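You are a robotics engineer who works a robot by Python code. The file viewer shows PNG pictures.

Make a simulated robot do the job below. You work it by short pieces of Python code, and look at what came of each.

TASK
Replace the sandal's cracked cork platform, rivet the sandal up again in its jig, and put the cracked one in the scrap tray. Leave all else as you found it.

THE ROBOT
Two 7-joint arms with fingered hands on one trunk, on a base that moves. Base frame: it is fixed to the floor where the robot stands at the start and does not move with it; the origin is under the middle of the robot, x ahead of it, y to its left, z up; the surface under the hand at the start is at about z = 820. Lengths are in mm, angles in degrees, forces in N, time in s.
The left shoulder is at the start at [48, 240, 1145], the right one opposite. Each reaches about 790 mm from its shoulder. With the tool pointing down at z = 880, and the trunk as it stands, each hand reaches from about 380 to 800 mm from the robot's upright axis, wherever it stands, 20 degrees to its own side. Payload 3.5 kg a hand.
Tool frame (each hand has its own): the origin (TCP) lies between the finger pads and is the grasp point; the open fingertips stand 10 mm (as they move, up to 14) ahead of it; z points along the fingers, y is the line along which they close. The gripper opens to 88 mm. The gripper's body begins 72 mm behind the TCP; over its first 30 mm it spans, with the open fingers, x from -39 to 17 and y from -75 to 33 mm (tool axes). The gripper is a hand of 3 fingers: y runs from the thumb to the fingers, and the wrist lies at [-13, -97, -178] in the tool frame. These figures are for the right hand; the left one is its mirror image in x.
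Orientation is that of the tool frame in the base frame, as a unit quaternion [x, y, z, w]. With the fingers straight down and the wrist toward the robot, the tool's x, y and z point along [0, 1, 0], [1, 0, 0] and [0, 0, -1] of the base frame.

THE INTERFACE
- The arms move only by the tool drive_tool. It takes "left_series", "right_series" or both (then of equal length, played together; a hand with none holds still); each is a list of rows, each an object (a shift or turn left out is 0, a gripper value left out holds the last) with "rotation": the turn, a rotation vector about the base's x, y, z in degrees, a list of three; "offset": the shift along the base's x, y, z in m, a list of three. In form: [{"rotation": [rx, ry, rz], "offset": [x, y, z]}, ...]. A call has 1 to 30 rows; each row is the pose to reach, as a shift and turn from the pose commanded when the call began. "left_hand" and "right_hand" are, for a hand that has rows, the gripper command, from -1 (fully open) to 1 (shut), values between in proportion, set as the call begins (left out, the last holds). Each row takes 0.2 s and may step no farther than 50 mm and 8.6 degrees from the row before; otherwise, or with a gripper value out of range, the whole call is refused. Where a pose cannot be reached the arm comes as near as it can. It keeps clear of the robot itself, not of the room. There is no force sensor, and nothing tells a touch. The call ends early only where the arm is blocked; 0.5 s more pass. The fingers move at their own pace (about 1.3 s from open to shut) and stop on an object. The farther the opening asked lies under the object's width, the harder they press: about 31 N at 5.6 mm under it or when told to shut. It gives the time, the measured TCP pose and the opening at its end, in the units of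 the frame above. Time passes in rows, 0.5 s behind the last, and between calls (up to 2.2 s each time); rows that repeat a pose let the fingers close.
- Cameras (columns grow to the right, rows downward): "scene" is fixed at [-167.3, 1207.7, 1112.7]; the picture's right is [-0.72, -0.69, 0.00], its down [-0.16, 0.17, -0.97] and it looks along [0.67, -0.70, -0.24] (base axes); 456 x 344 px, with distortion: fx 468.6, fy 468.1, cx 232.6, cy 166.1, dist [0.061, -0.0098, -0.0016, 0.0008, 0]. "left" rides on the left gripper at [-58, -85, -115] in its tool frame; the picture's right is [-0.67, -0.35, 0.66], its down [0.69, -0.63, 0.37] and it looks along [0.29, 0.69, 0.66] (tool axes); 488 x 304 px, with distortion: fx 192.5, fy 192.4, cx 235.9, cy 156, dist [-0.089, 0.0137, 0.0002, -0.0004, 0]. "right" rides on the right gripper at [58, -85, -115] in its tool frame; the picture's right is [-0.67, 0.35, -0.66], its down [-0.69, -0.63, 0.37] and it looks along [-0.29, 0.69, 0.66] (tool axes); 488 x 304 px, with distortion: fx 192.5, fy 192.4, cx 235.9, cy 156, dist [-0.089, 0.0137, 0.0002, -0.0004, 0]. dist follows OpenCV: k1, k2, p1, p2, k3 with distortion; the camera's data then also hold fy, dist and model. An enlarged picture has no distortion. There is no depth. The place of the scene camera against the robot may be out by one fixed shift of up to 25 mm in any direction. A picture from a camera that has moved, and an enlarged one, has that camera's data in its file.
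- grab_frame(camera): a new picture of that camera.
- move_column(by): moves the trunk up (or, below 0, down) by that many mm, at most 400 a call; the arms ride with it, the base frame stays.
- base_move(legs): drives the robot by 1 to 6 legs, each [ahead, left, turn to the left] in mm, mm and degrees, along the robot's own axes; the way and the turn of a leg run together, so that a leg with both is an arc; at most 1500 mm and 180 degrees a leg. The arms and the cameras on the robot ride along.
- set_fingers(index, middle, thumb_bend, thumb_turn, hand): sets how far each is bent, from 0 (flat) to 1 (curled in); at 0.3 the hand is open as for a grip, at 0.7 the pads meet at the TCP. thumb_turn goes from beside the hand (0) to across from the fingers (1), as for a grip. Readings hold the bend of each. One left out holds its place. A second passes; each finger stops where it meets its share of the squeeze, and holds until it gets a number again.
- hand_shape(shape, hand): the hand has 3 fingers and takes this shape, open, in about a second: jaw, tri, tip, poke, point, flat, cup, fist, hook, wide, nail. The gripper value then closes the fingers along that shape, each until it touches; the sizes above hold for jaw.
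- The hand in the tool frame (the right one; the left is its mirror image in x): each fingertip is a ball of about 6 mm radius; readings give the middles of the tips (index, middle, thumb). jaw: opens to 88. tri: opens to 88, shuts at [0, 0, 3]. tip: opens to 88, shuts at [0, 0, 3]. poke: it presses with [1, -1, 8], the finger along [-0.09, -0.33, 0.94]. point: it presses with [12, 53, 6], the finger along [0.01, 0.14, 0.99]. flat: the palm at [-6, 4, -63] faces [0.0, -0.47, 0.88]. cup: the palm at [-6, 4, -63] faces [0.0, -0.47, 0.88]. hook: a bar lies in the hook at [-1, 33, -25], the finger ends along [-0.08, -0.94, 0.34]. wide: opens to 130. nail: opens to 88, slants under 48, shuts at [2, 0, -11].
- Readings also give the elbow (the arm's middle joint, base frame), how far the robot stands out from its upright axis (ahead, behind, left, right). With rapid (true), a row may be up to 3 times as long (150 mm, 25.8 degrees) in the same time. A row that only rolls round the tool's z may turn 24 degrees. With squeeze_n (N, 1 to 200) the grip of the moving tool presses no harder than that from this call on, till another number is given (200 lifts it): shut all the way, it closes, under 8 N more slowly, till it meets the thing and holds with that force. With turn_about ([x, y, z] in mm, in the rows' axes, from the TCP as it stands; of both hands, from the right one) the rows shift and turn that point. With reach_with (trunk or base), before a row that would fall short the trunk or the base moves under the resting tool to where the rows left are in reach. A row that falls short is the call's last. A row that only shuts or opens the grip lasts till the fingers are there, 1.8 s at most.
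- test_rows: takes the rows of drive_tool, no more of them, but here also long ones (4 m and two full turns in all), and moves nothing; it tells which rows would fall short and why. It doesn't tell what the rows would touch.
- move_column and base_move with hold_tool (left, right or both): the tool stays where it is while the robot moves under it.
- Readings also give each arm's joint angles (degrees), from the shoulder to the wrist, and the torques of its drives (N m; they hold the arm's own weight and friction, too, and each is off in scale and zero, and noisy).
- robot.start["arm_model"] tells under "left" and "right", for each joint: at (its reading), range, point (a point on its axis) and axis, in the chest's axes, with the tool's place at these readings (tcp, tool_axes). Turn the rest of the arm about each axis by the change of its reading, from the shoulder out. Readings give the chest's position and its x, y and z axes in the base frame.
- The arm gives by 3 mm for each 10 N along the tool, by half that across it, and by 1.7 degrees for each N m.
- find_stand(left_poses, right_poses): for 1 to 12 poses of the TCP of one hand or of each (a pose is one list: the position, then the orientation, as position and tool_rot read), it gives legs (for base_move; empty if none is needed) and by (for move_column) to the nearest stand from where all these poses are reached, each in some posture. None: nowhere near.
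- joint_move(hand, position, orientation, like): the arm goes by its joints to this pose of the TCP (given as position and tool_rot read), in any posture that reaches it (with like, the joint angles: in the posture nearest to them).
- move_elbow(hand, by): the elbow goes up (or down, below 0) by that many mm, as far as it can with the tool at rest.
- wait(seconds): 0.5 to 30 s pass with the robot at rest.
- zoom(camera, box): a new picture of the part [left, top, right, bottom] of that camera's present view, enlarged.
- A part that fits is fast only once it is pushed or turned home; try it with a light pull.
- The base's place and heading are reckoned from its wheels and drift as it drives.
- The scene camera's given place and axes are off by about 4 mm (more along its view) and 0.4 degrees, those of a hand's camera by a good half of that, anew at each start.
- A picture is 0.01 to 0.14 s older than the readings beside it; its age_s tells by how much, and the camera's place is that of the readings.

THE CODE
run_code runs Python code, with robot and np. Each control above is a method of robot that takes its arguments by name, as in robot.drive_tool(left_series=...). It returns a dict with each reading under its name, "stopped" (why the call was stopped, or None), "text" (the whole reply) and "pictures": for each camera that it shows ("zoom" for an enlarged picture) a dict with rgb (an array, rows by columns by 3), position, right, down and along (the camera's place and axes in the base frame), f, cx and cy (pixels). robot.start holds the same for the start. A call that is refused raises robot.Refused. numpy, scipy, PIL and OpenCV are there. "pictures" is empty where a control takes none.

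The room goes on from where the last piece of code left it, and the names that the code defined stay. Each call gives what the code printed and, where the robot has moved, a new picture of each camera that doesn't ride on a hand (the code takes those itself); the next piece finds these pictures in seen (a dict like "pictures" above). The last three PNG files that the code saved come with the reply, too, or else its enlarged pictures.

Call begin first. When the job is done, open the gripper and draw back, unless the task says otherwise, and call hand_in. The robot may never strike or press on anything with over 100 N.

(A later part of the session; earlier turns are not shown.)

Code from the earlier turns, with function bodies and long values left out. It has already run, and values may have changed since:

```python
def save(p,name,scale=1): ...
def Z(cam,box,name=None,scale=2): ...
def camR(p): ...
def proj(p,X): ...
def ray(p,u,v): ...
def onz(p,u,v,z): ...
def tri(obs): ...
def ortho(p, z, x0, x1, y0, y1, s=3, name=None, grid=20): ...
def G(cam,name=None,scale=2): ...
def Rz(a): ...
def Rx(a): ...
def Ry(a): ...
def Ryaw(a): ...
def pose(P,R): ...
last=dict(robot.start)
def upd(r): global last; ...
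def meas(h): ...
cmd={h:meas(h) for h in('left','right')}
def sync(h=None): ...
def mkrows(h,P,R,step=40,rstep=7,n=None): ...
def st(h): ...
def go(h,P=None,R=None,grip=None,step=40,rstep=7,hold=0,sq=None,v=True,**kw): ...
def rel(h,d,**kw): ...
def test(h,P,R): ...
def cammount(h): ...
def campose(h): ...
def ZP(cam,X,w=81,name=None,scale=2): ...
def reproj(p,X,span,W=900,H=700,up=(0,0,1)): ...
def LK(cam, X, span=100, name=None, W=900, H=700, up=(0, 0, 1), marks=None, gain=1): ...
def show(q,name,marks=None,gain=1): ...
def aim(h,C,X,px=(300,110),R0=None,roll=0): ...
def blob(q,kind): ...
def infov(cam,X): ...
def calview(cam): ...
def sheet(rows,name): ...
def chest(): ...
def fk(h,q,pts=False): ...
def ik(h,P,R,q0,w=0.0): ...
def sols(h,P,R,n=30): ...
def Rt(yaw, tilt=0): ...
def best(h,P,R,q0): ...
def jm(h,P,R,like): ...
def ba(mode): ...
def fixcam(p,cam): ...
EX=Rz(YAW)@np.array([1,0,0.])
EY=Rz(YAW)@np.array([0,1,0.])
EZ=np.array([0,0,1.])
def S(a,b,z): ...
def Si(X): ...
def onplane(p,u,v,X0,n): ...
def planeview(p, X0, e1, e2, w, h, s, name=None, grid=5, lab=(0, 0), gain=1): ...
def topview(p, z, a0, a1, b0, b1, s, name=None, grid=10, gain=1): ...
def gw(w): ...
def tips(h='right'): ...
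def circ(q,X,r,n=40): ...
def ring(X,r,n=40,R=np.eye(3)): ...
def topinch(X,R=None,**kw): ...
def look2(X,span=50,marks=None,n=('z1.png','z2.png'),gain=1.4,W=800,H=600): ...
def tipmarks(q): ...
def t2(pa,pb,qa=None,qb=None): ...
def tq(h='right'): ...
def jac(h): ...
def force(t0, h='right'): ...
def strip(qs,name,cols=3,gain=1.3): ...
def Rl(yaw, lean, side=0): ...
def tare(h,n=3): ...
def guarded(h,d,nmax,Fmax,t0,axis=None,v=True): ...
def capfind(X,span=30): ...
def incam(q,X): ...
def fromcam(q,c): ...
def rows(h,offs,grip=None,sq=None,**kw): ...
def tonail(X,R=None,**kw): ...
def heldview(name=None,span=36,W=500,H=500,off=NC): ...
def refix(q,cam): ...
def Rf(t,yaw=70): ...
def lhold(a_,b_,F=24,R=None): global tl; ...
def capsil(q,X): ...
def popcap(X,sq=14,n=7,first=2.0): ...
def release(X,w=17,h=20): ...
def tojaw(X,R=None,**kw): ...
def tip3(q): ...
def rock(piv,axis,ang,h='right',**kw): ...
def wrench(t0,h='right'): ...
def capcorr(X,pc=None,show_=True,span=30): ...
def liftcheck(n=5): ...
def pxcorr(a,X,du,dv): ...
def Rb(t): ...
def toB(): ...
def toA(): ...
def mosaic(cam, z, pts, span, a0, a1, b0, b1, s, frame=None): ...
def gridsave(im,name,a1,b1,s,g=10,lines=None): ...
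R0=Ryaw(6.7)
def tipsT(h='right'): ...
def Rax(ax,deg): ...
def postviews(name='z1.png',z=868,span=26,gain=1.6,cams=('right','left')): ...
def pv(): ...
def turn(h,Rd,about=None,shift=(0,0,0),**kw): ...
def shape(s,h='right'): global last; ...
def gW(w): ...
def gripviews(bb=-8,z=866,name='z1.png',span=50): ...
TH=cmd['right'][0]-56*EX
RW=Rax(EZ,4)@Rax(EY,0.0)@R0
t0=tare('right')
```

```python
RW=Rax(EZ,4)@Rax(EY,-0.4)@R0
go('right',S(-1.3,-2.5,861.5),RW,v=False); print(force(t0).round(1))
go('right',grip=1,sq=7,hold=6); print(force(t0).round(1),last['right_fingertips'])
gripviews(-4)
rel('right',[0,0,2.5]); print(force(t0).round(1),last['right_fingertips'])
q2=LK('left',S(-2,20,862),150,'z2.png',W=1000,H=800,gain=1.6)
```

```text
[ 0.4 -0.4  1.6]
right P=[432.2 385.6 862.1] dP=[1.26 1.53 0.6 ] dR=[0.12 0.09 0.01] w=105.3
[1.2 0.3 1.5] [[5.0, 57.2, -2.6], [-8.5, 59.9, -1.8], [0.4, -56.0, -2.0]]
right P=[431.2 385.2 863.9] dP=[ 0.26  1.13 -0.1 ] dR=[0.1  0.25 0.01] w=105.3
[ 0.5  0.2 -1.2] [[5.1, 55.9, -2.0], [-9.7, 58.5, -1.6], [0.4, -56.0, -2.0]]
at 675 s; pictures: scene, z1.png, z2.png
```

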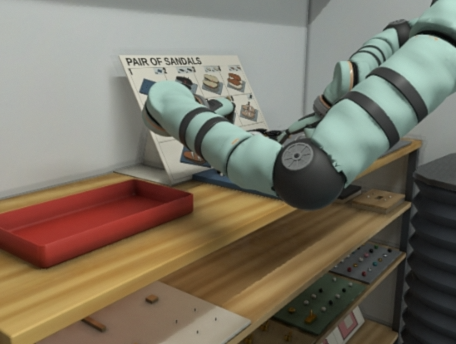

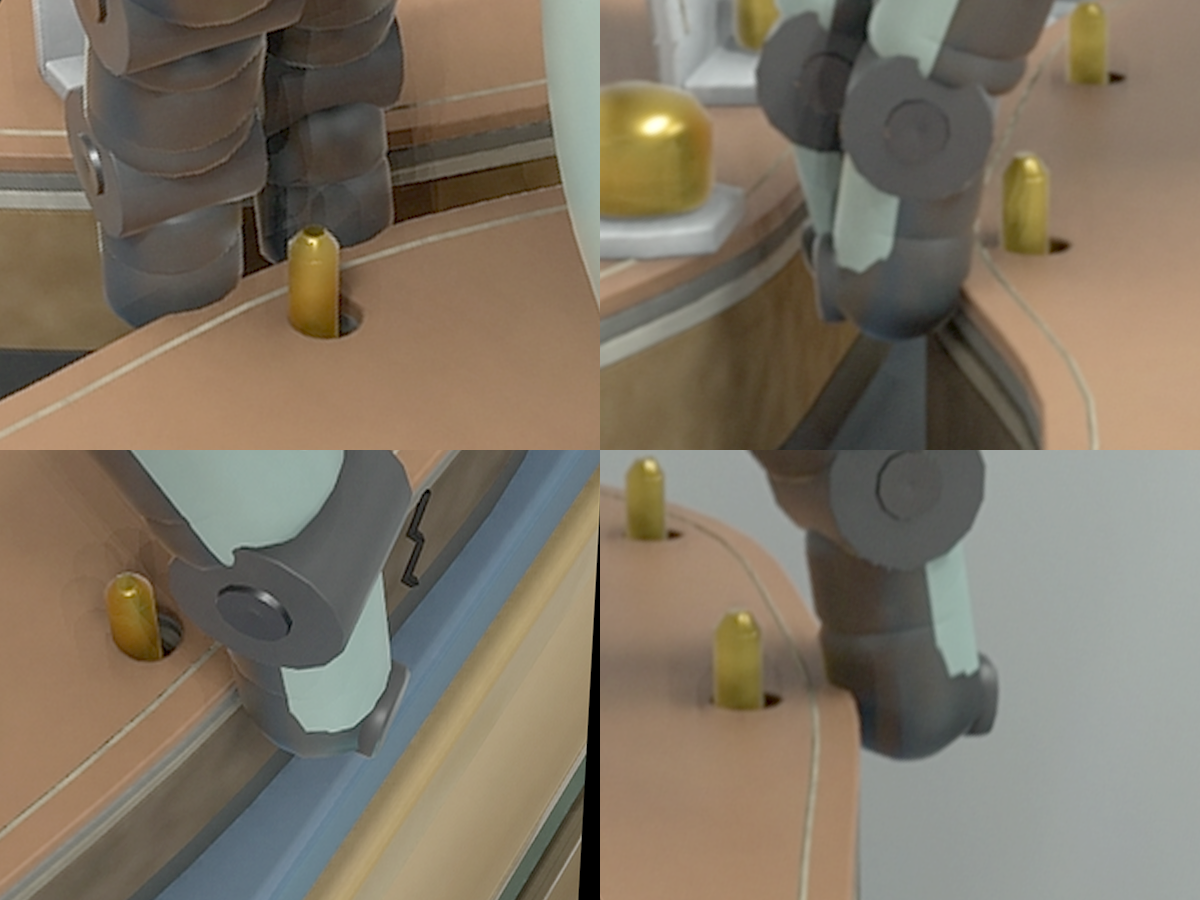

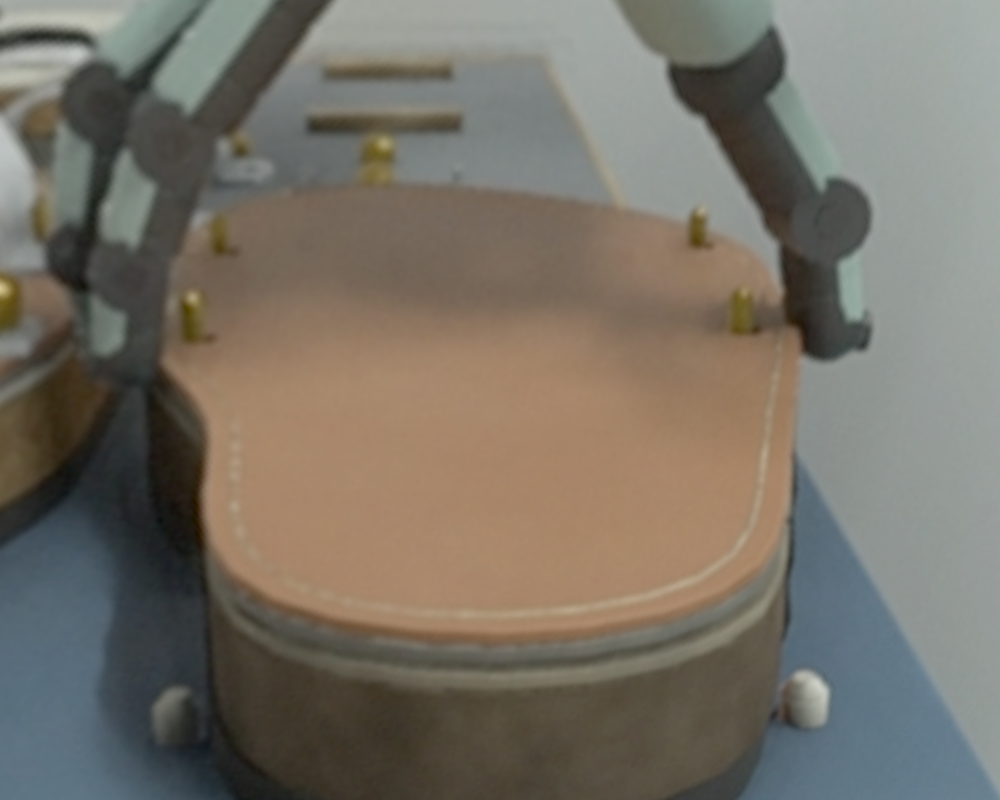

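```python
rel('right',0.9*EX); print(force(t0).round(1),last['right_fingertips'])
gripviews(-4)
def pv4():
    return [LK('left',S(a_,b_,868),26,None,W=300,H=300) for a_,b_ in [(44,-1),(45.8,-61),(-46,-61),(-44,-1)]]
qs=pv4()
rel('right',[0,0,2]); print(force(t0).round(1),last['right_fingertips'])
qs+=pv4()
strip(qs,'z2.png',cols=4,gain=1.5)
```

```text
right P=[431.6 385.9 863.9] dP=[-0.24  1.72 -0.1 ] dR=[0.19 0.17 0.01] w=105.4
[-0.7  0.9 -0.1] [[5.1, 55.9, -2.0], [-9.7, 58.5, -1.6], [2.8, -55.7, -1.5]]
right P=[431.3 384.6 864.1] dP=[-0.54  0.42 -1.9 ] dR=[0.1  0.25 0.01] w=105.4
[ 0.4  1.4 -1.9] [[5.9, 55.6, -1.3], [-9.3, 59.3, -1.6], [1.0, -55.9, -1.6]]
at 676 s; pictures: scene, z1.png, z2.png
```

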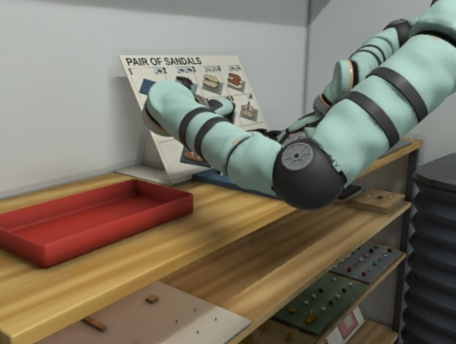

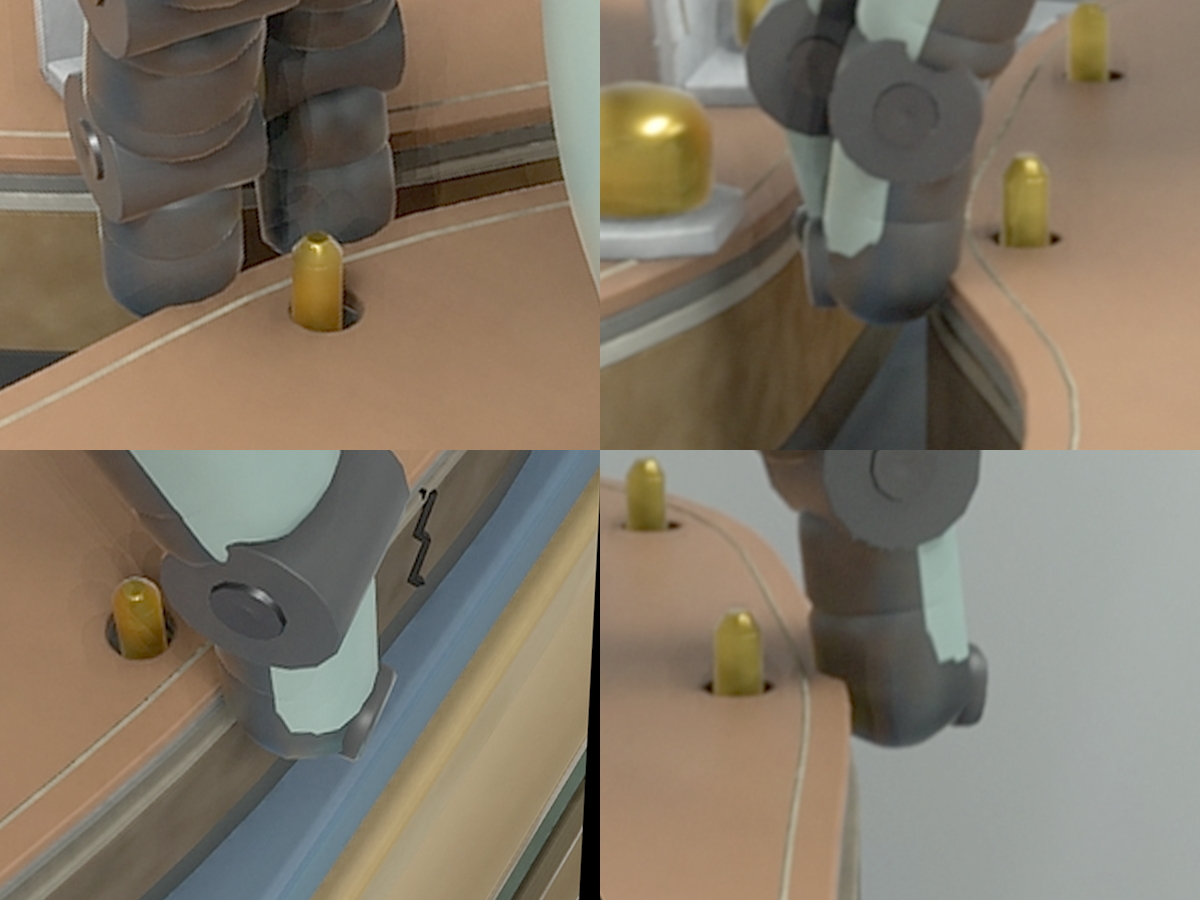

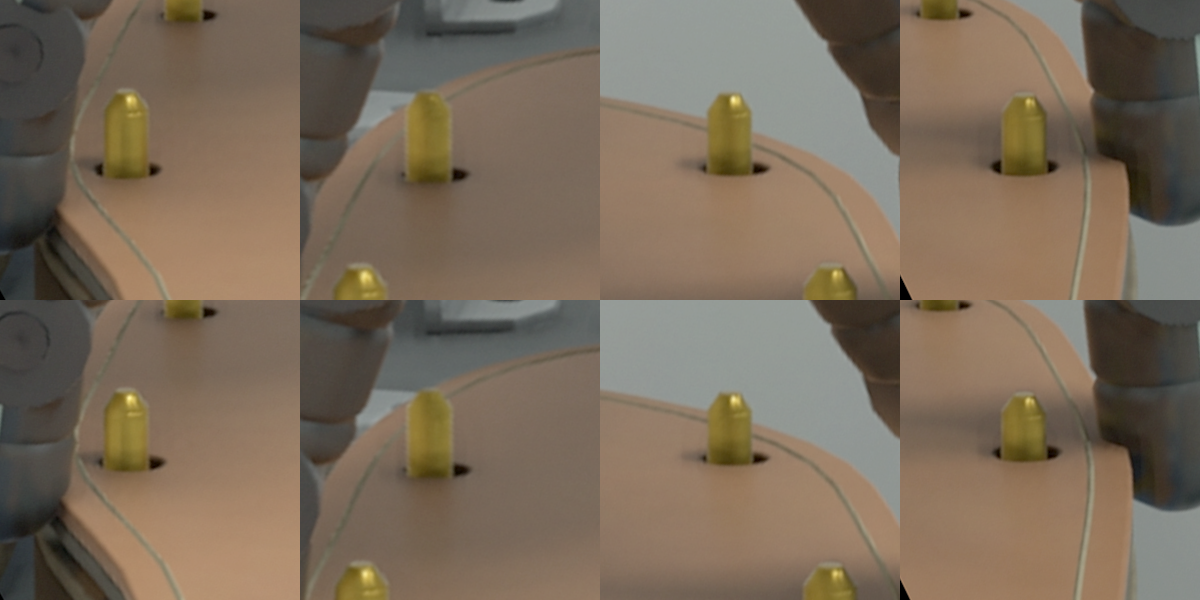

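```python
go('right',grip=1,sq=12,hold=3); print(force(t0).round(1),last['right_fingertips'])
turn('right',Rax(EZ,0.4),None,0.3*EX+0.6*EY); print(force(t0).round(1),last['right_fingertips'])
gripviews(-4)
qs=pv4()
strip(qs,'z2.png',cols=4,gain=1.5)
```

```text
right P=[430.9 385.4 865.7] dP=[-0.94  1.22 -0.3 ] dR=[0.12 0.09 0.01] w=102.6
[-0.6  1.4  1.2] [[6.0, 54.7, -0.8], [-9.2, 57.9, -1.1], [0.6, -54.4, -1.6]]
right P=[432.3 386.3 866.2] dP=[0.24 1.49 0.2 ] dR=[ 0.06 -0.16 -0.07] w=101.7
[-0.7  0.8  0.6] [[6.0, 54.7, -0.8], [-10.3, 57.7, -1.3], [0.6, -54.4, -1.6]]
at 678 s; pictures: scene, z1.png, z2.png
```

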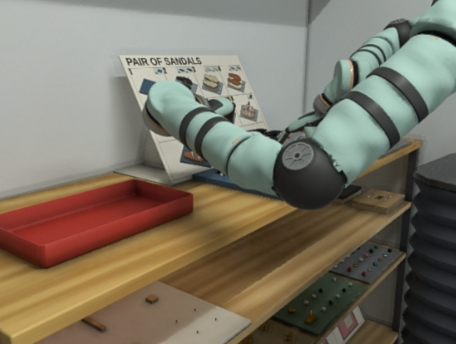

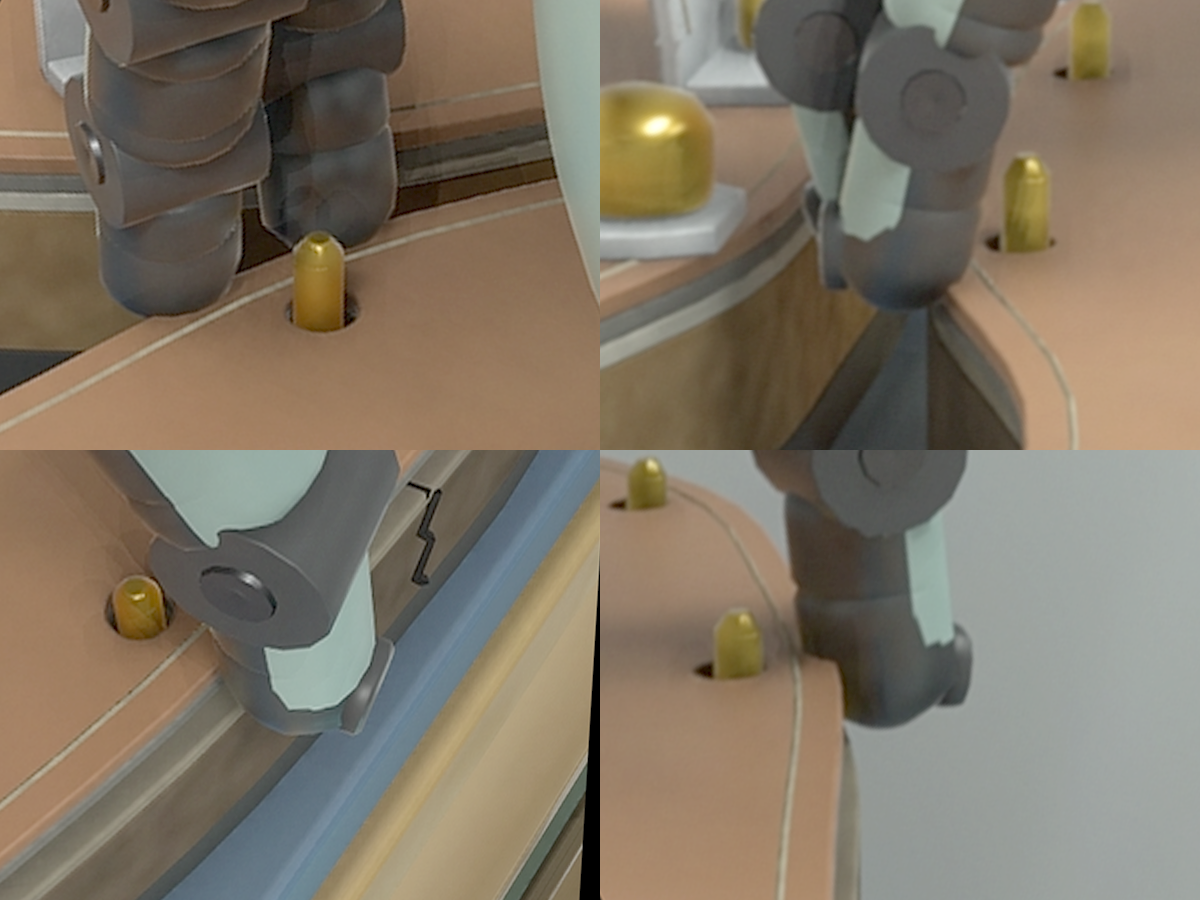

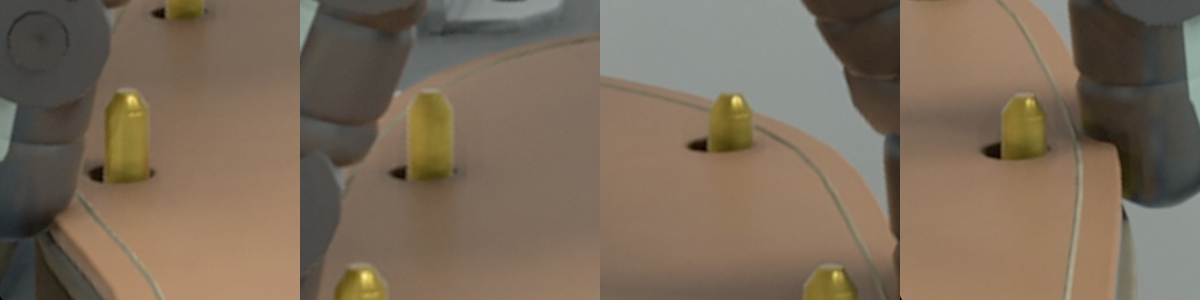

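```python
go('right',grip=1,sq=3,hold=1,v=False)
go('right',grip=gW(108.5),sq=6,hold=3,v=False)
RW=Rax(EZ,4)@Rax(EY,0.2)@R0
go('right',S(-1.8,-2.0,866),RW)
t0=tare('right')
for z in [863,861.5,859.9]:
    go('right',S(-1.8,-2.0,z),RW,v=False); f=force(t0); print(z,f.round(1))
    if f[2]>3.5: break
else:
    go('right',S(-1.0,-2.0,859.9),RW,v=False); print(force(t0).round(1))
    go('right',grip=1,sq=9,hold=6); print(force(t0).round(1),last['right_fingertips'])
gripviews(-4)
```

```text
right P=[430.5 386.  865.5] dP=[ 0.11  1.49 -0.5 ] dR=[-0.2  -0.3   0.01] w=109.9
863 [ 0.3 -0.2  1.3]
861.5 [ 1.3  1.  -1.5]
859.9 [ 0.2 -0.2  1.4]
[-0.4 -0.9  1.9]
right P=[430.2 385.7 859.7] dP=[-0.98  1.1  -0.2 ] dR=[-0.29 -0.23 -0.08] w=104.5
[0.9 0.6 1.7] [[5.6, 56.0, -2.4], [-8.5, 58.0, -2.6], [0.1, -55.9, -2.3]]
at 686 s; pictures: scene, z1.png
```

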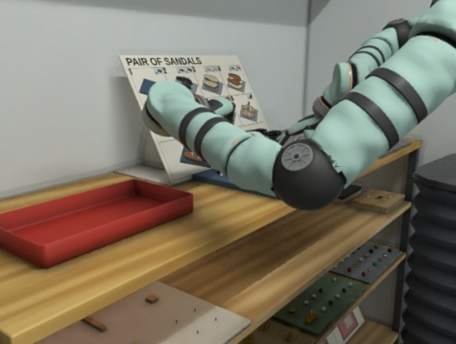

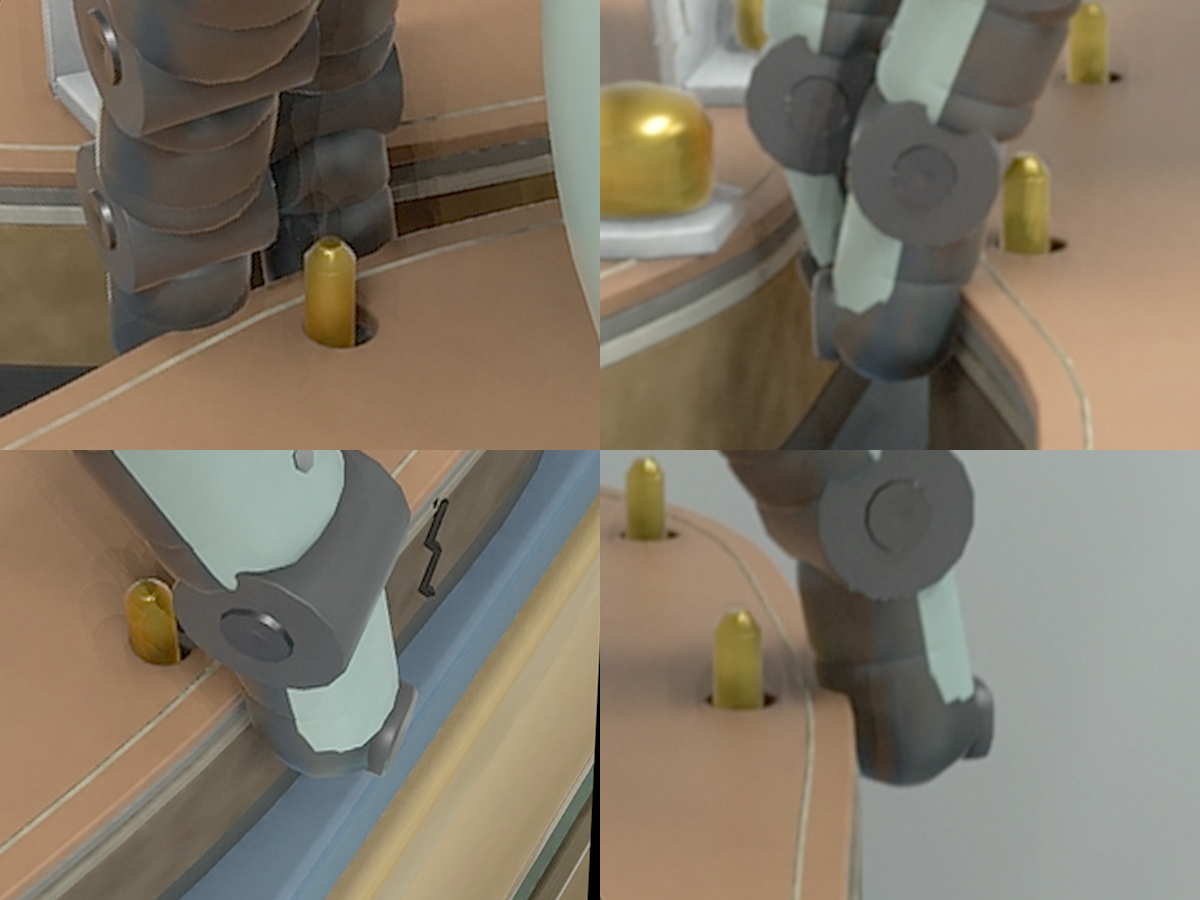

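```python
rel('right',0.4*EX+np.array([0,0,1.5]),v=False); print(force(t0).round(1))
rel('right',[0,0,2.0]); print(force(t0).round(1),last['right_fingertips'])
gripviews(-4)
q2=LK('left',S(-2,20,862),150,'z2.png',W=1000,H=800,gain=1.6)
```

```text
[ 0.2  1.7 -1.6]
right P=[432.  386.  862.9] dP=[ 0.42  1.35 -0.5 ] dR=[-0.21 -0.14  0.01] w=104.0
[ 0.3  1.7 -1.6] [[6.3, 56.3, -1.2], [-9.0, 58.1, -2.1], [1.6, -55.5, -2.2]]
at 687 s; pictures: scene, z1.png, z2.png
```

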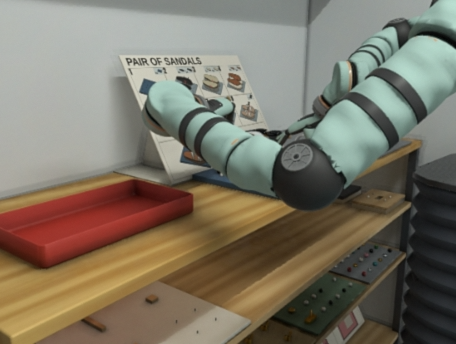

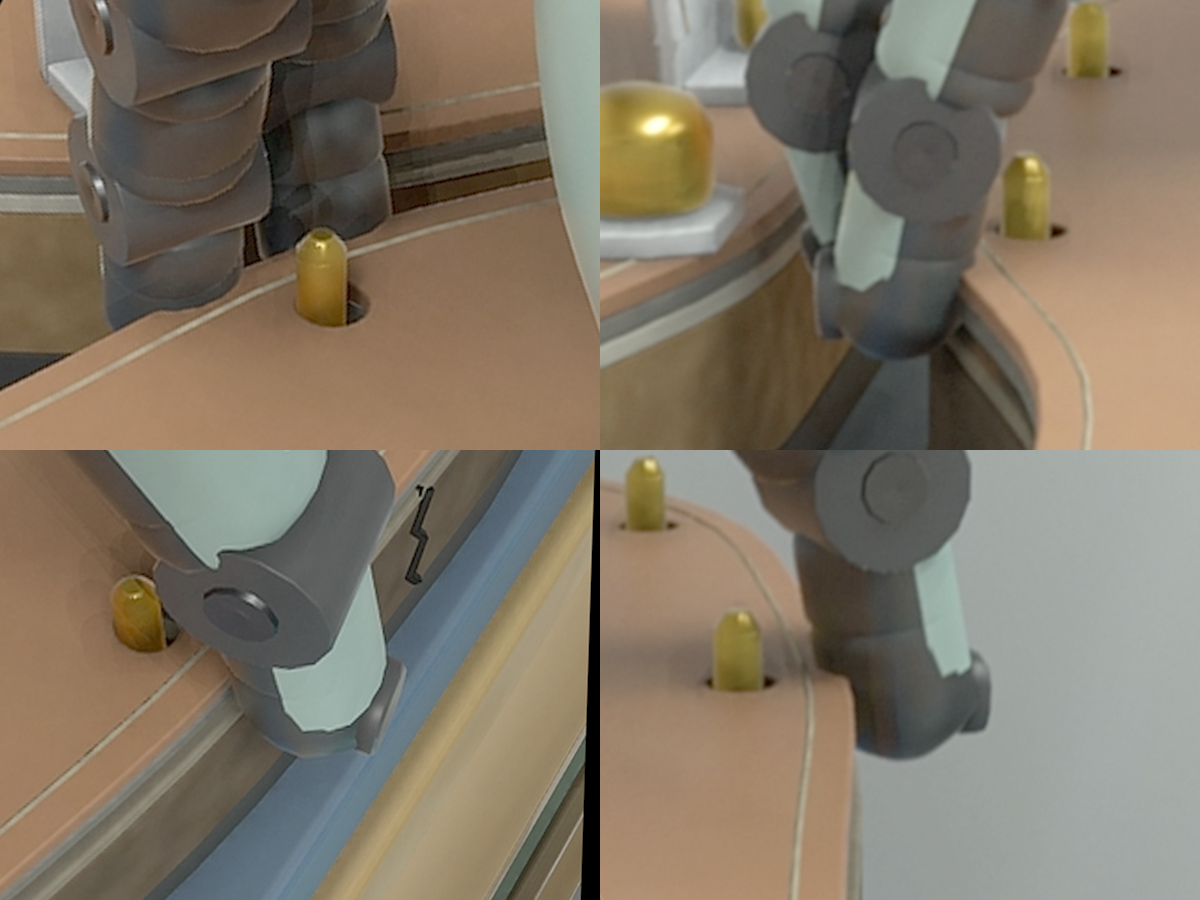

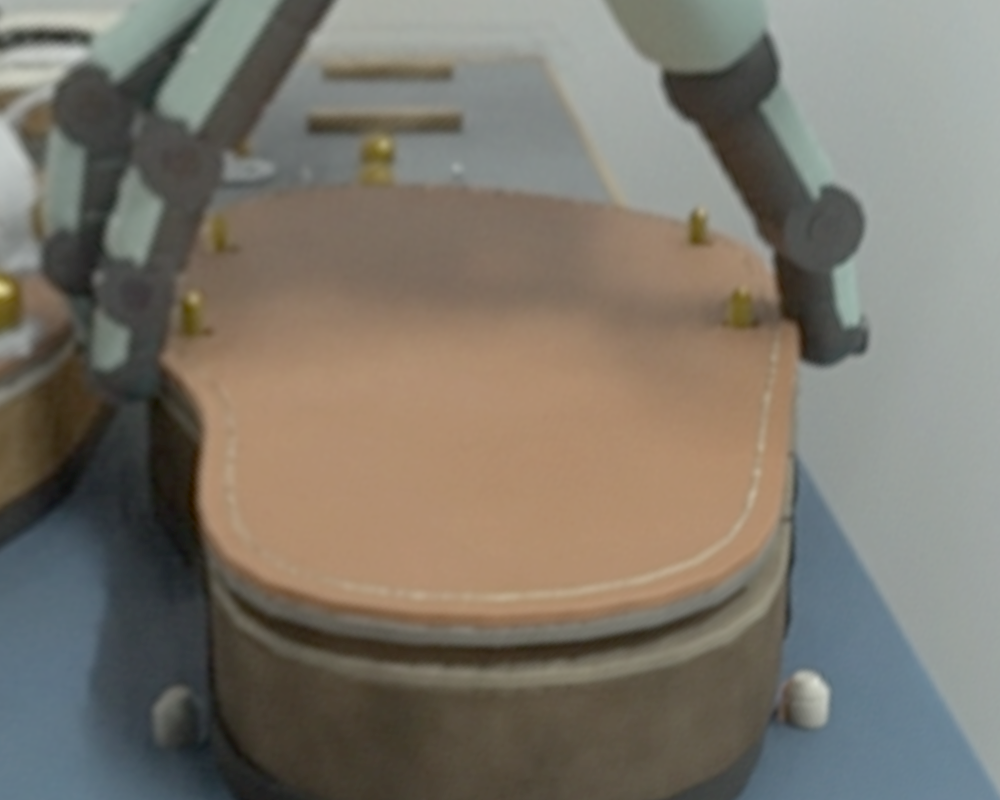

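```python
def pv5():
    return pv4()+[LK('right',S(-44,-1,868),26,None,W=300,H=300),LK('right',S(44,-1,868),26,None,W=300,H=300)]
qs=pv5()
rel('right',1.3*EY+0.2*EX); print(force(t0).round(1),last['right_fingertips'])
qs+=pv5()
rel('right',[0,0,2.0]); print(force(t0).round(1),last['right_fingertips'])
qs+=pv5()
strip(qs,'z2.png',cols=6,gain=1.5)
```

```text
right P=[432.1 386.5 863.1] dP=[ 0.47  0.54 -0.3 ] dR=[-0.21 -0.14  0.01] w=104.4
[ 0.2  1.1 -1.8] [[4.7, 55.5, -1.7], [-9.0, 58.1, -2.1], [0.4, -56.1, -2.2]]
right P=[431.3 387.  864.3] dP=[-0.33  1.04 -1.1 ] dR=[-0.21 -0.14  0.01] w=104.4
[ 0.3  0.4 -1.1] [[4.7, 55.5, -1.7], [-9.0, 58.1, -2.1], [-0.1, -56.2, -2.5]]
at 688 s; pictures: scene, z2.png
```

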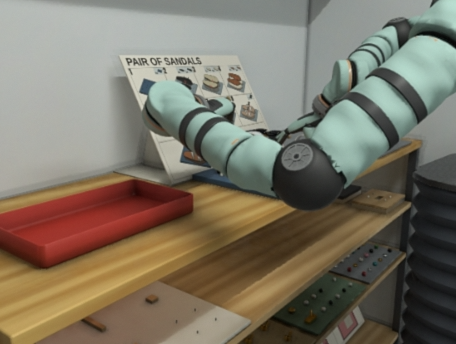

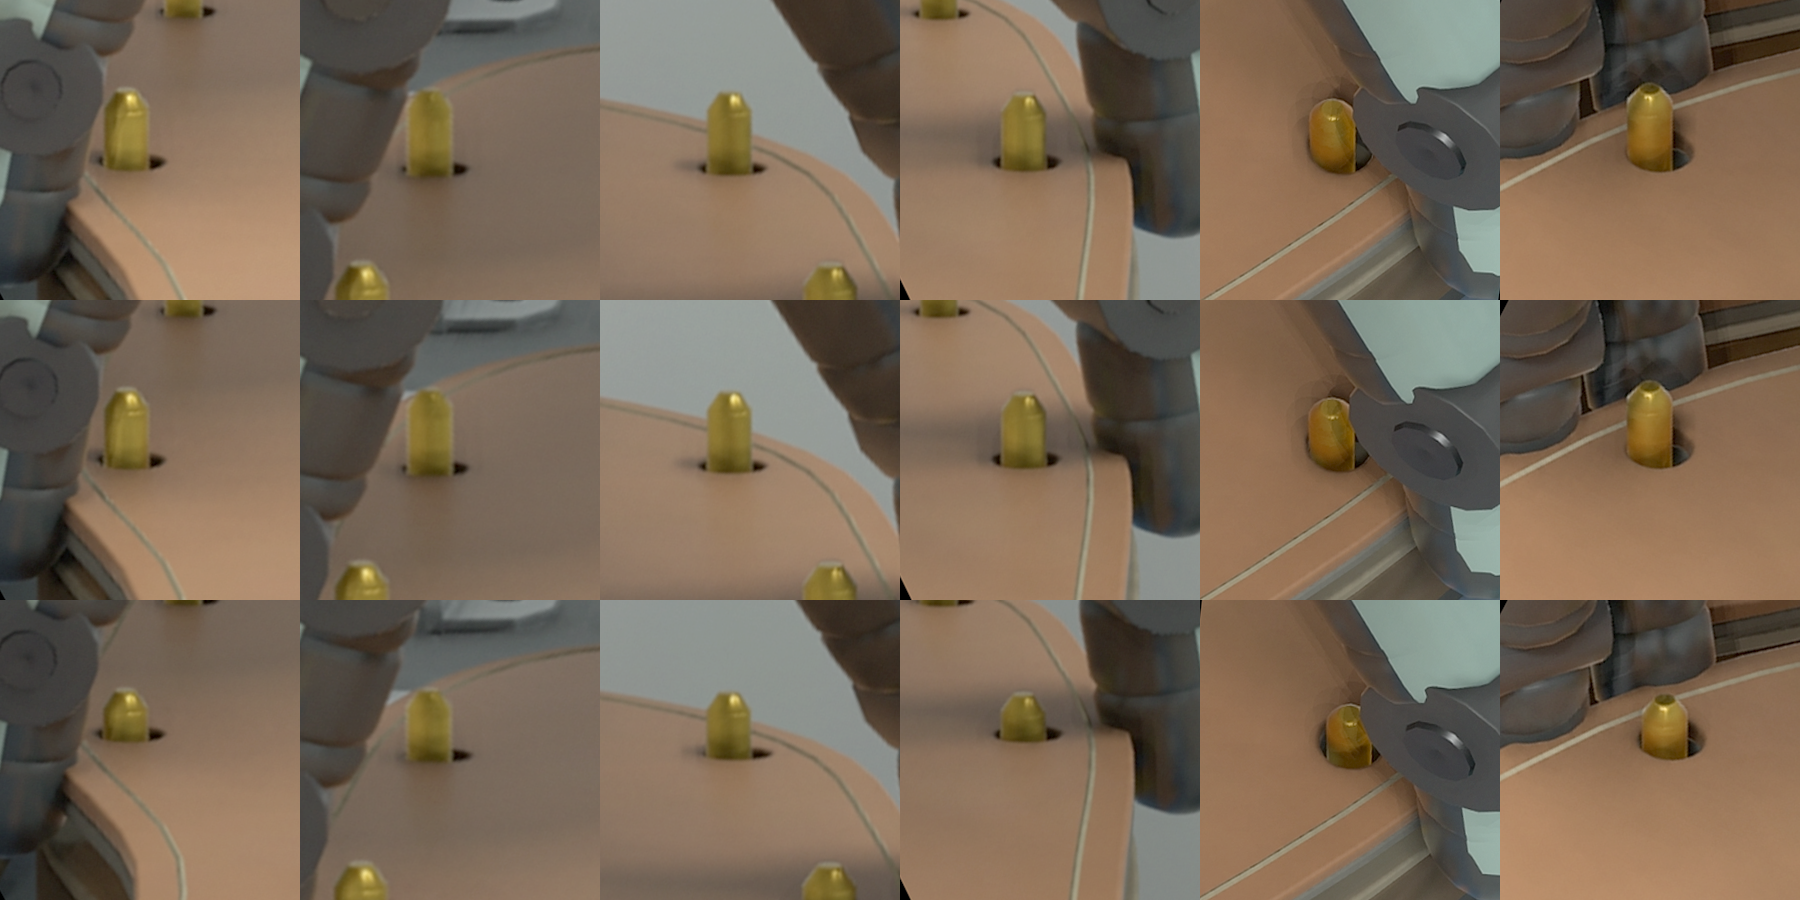

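```python
turn('right',Rax(EZ,0.35),None,0.25*EX); print(force(t0).round(1),last['right_fingertips'])
qs=pv5()
rel('right',[0,0,2.0]); print(force(t0).round(1),last['right_fingertips'])
qs+=pv5()
strip(qs,'z2.png',cols=6,gain=1.5)
```

```text
right P=[432.8 385.9 865.3] dP=[ 0.93 -0.09 -0.1 ] dR=[-0.05 -0.12 -0.34] w=103.5
[-0.1  0.1 -0.4] [[4.7, 55.5, -1.7], [-9.0, 58.1, -2.1], [-0.1, -56.2, -2.5]]
right P=[431.1 387.3 866.9] dP=[-0.77  1.31 -0.5 ] dR=[-0.05 -0.12 -0.34] w=103.2
[-0.1  0.2 -0.6] [[4.7, 55.5, -1.7], [-9.0, 58.1, -2.1], [-1.3, -55.4, -2.2]]
at 689 s; pictures: scene, z2.png
```

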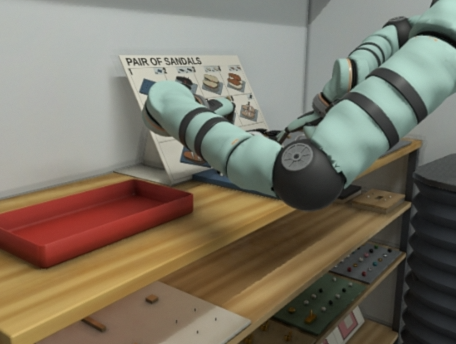

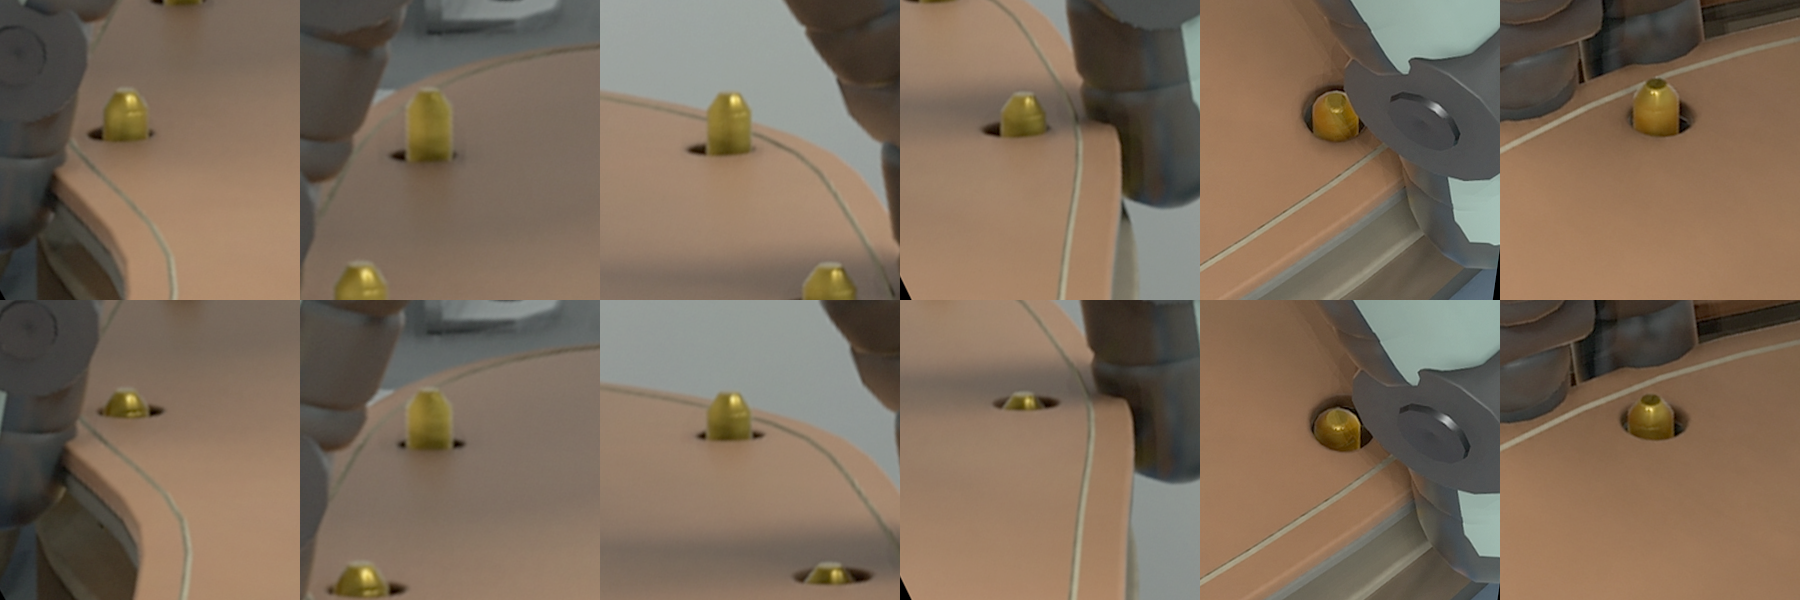

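```python
go('right',grip=1,sq=14,hold=3); print(force(t0).round(1),last['right_fingertips'])
gripviews(-4,z=871)
qs=pv5()
turn('right',Rax(EX,-3),cmd['right'][0]+[0,0,2]); print(force(t0).round(1),last['right_fingertips'])
qs+=pv5()
strip(qs,'z2.png',cols=6,gain=1.5)
```

```text
right P=[431.2 387.3 866.8] dP=[-0.67  1.31 -0.6 ] dR=[-0.05 -0.12 -0.34] w=102.3
[-0.   0.2 -0.5] [[4.9, 55.1, -0.7], [-8.9, 58.2, -1.6], [-1.3, -55.4, -2.2]]
right P=[432.1 385.7 868.1] dP=[ 0.21 -0.19  0.7 ] dR=[-0.06  0.02 -0.01] w=101.6
[ 0.3  0.5 -1.4] [[4.9, 55.1, -0.7], [-9.3, 57.9, -0.6], [0.5, -55.8, -1.8]]
at 690 s; pictures: scene, z1.png, z2.png
```

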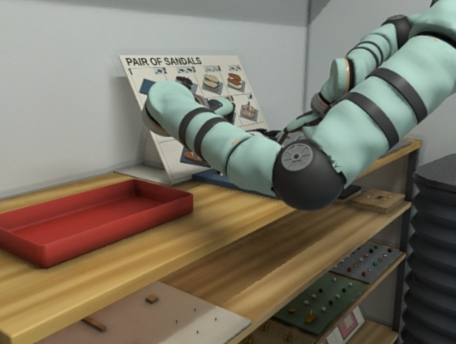

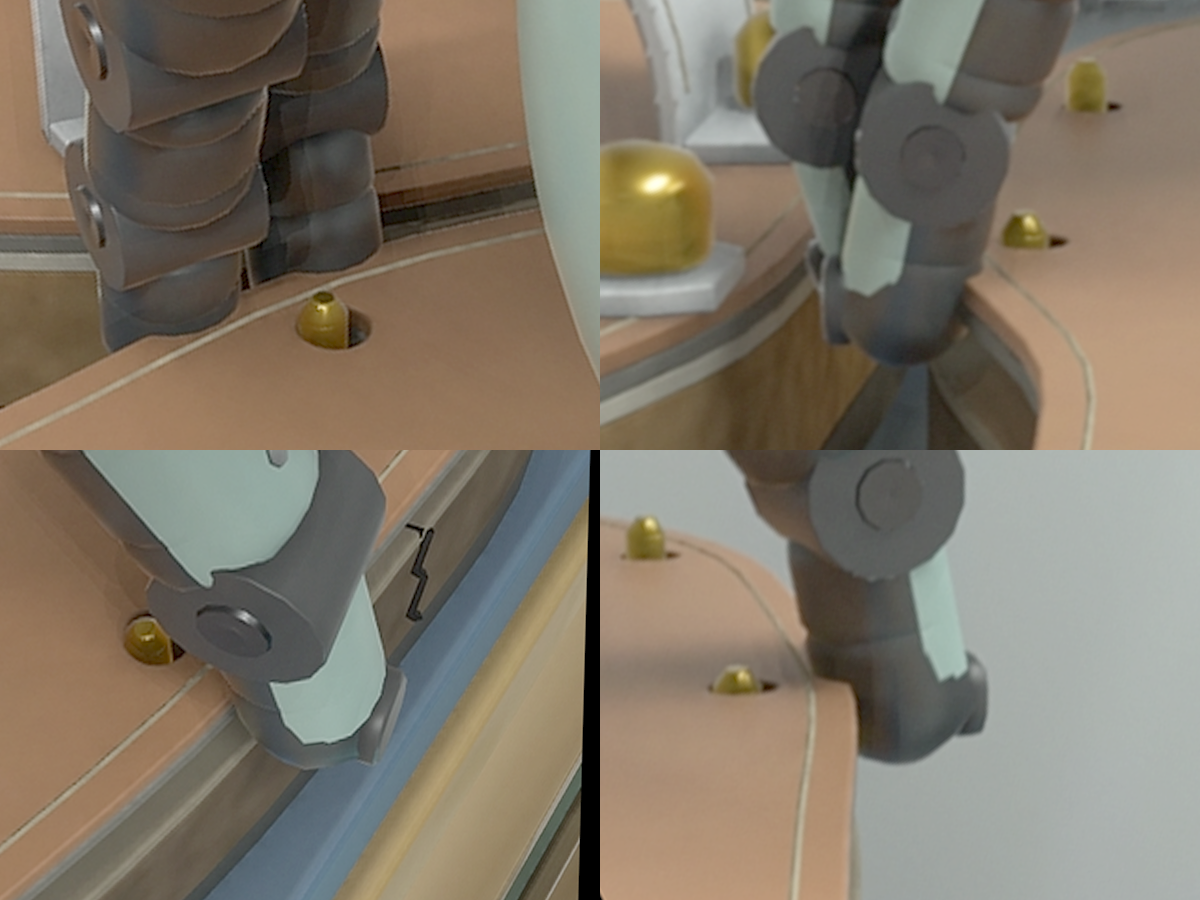

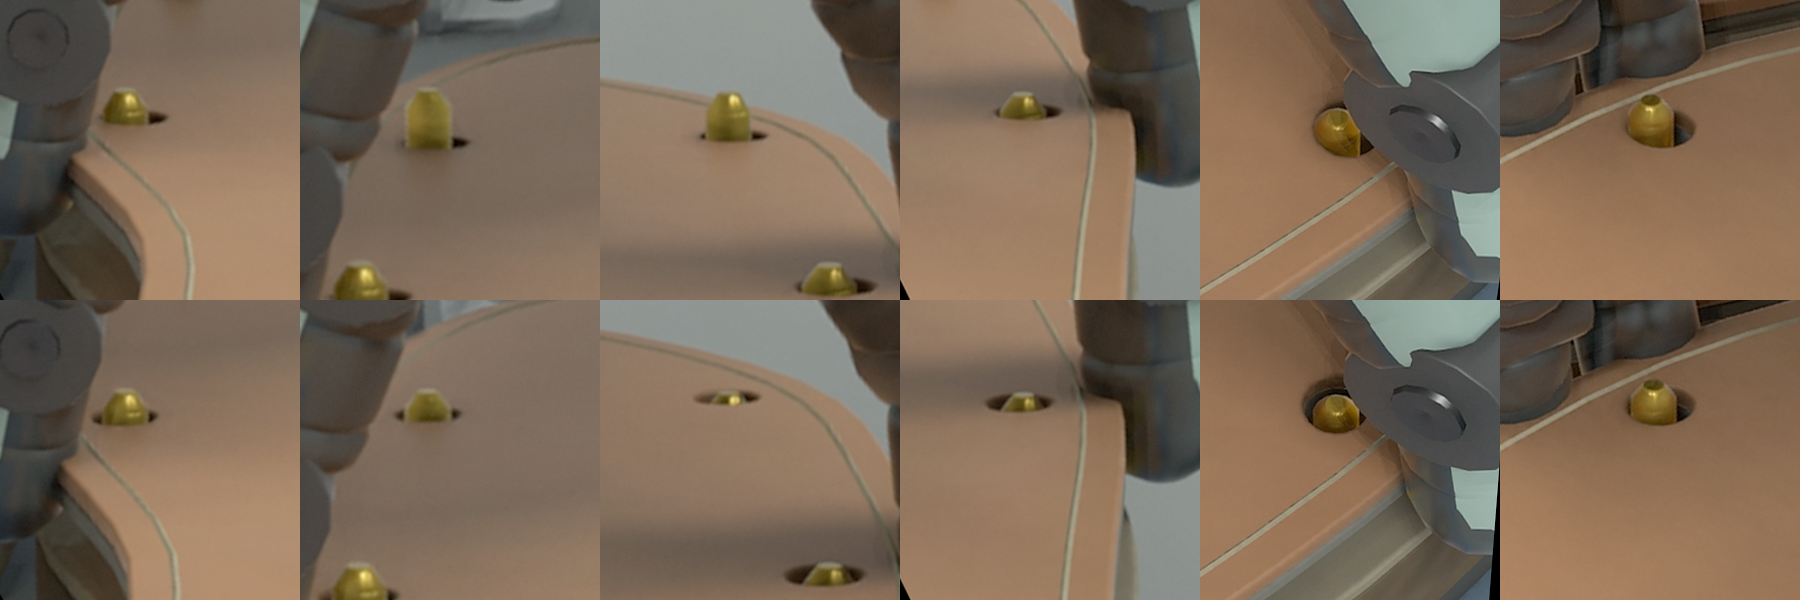

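```python
qs=pv5()
upd(robot.wait(seconds=6))
qs+=pv5()
strip(qs,'z2.png',cols=6,gain=1.5)
print(last['right_fingertips'],last['right_gripper_width'])
INS_POSE=(cmd['right'][0].copy(),cmd['right'][1].copy())
print(Si(INS_POSE[0]))
for P in [(502,-57,880),(502,-57,850)]:
    print(test('right',np.array(P,float),INS_POSE[1]))
```

```text
[[6.1, 55.3, -1.4], [-9.3, 57.9, -0.6], [0.3, -54.9, -1.7]] 102.2
[ -0.15  -0.8  867.4 ]
every row is in reach
right fingertips at the last pose, as now bent (base frame): [[555.0, -40.0, 880.0], [560.0, -54.0, 881.0], [448.0, -67.0, 883.0]]
every row is in reach
right fingertips at the last pose, as now bent (base frame): [[555.0, -40.0, 850.0], [560.0, -54.0, 851.0], [448.0, -67.0, 853.0]]
at 696 s; pictures: scene, z2.png
```

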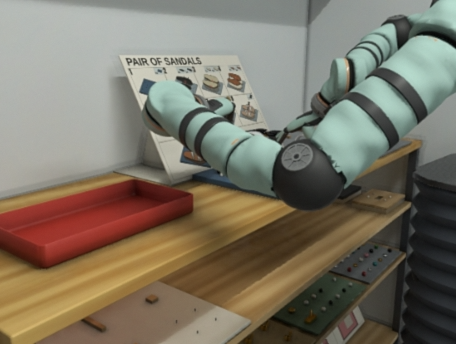

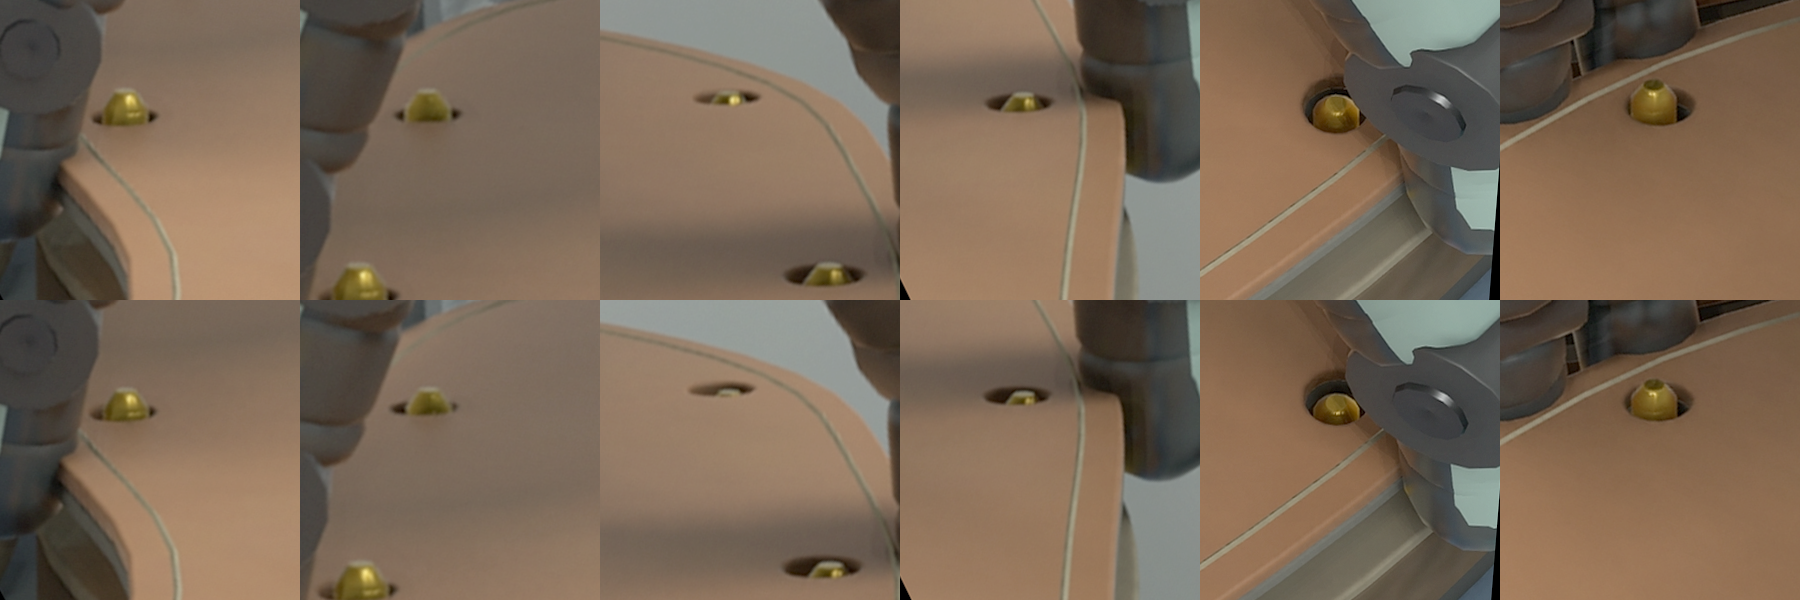

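```python
INS_REF=G('right','r0.png',2)
rel('right',[0,0,8],step=4)
rel('right',[0,0,30],step=10)
print(last['right_elbow'],last['right_joint angles'])
q2=LK('left',S(-2,20,880),200,'z2.png',W=1000,H=800,gain=1.6)
```

```text
right P=[431.4 387.  875.9] dP=[-0.49  1.11  0.5 ] dR=[-0.06  0.02 -0.01] w=103.0
right P=[430.7 387.8 905.1] dP=[-1.19  1.91 -0.3 ] dR=[-0.06  0.02 -0.01] w=103.0
[373.1, 88.8, 1159.0] [98.2, 17.8, -87.9, 101.6, 80.6, -98.9, 129.7]
at 698 s; pictures: scene, r0.png, z2.png
```

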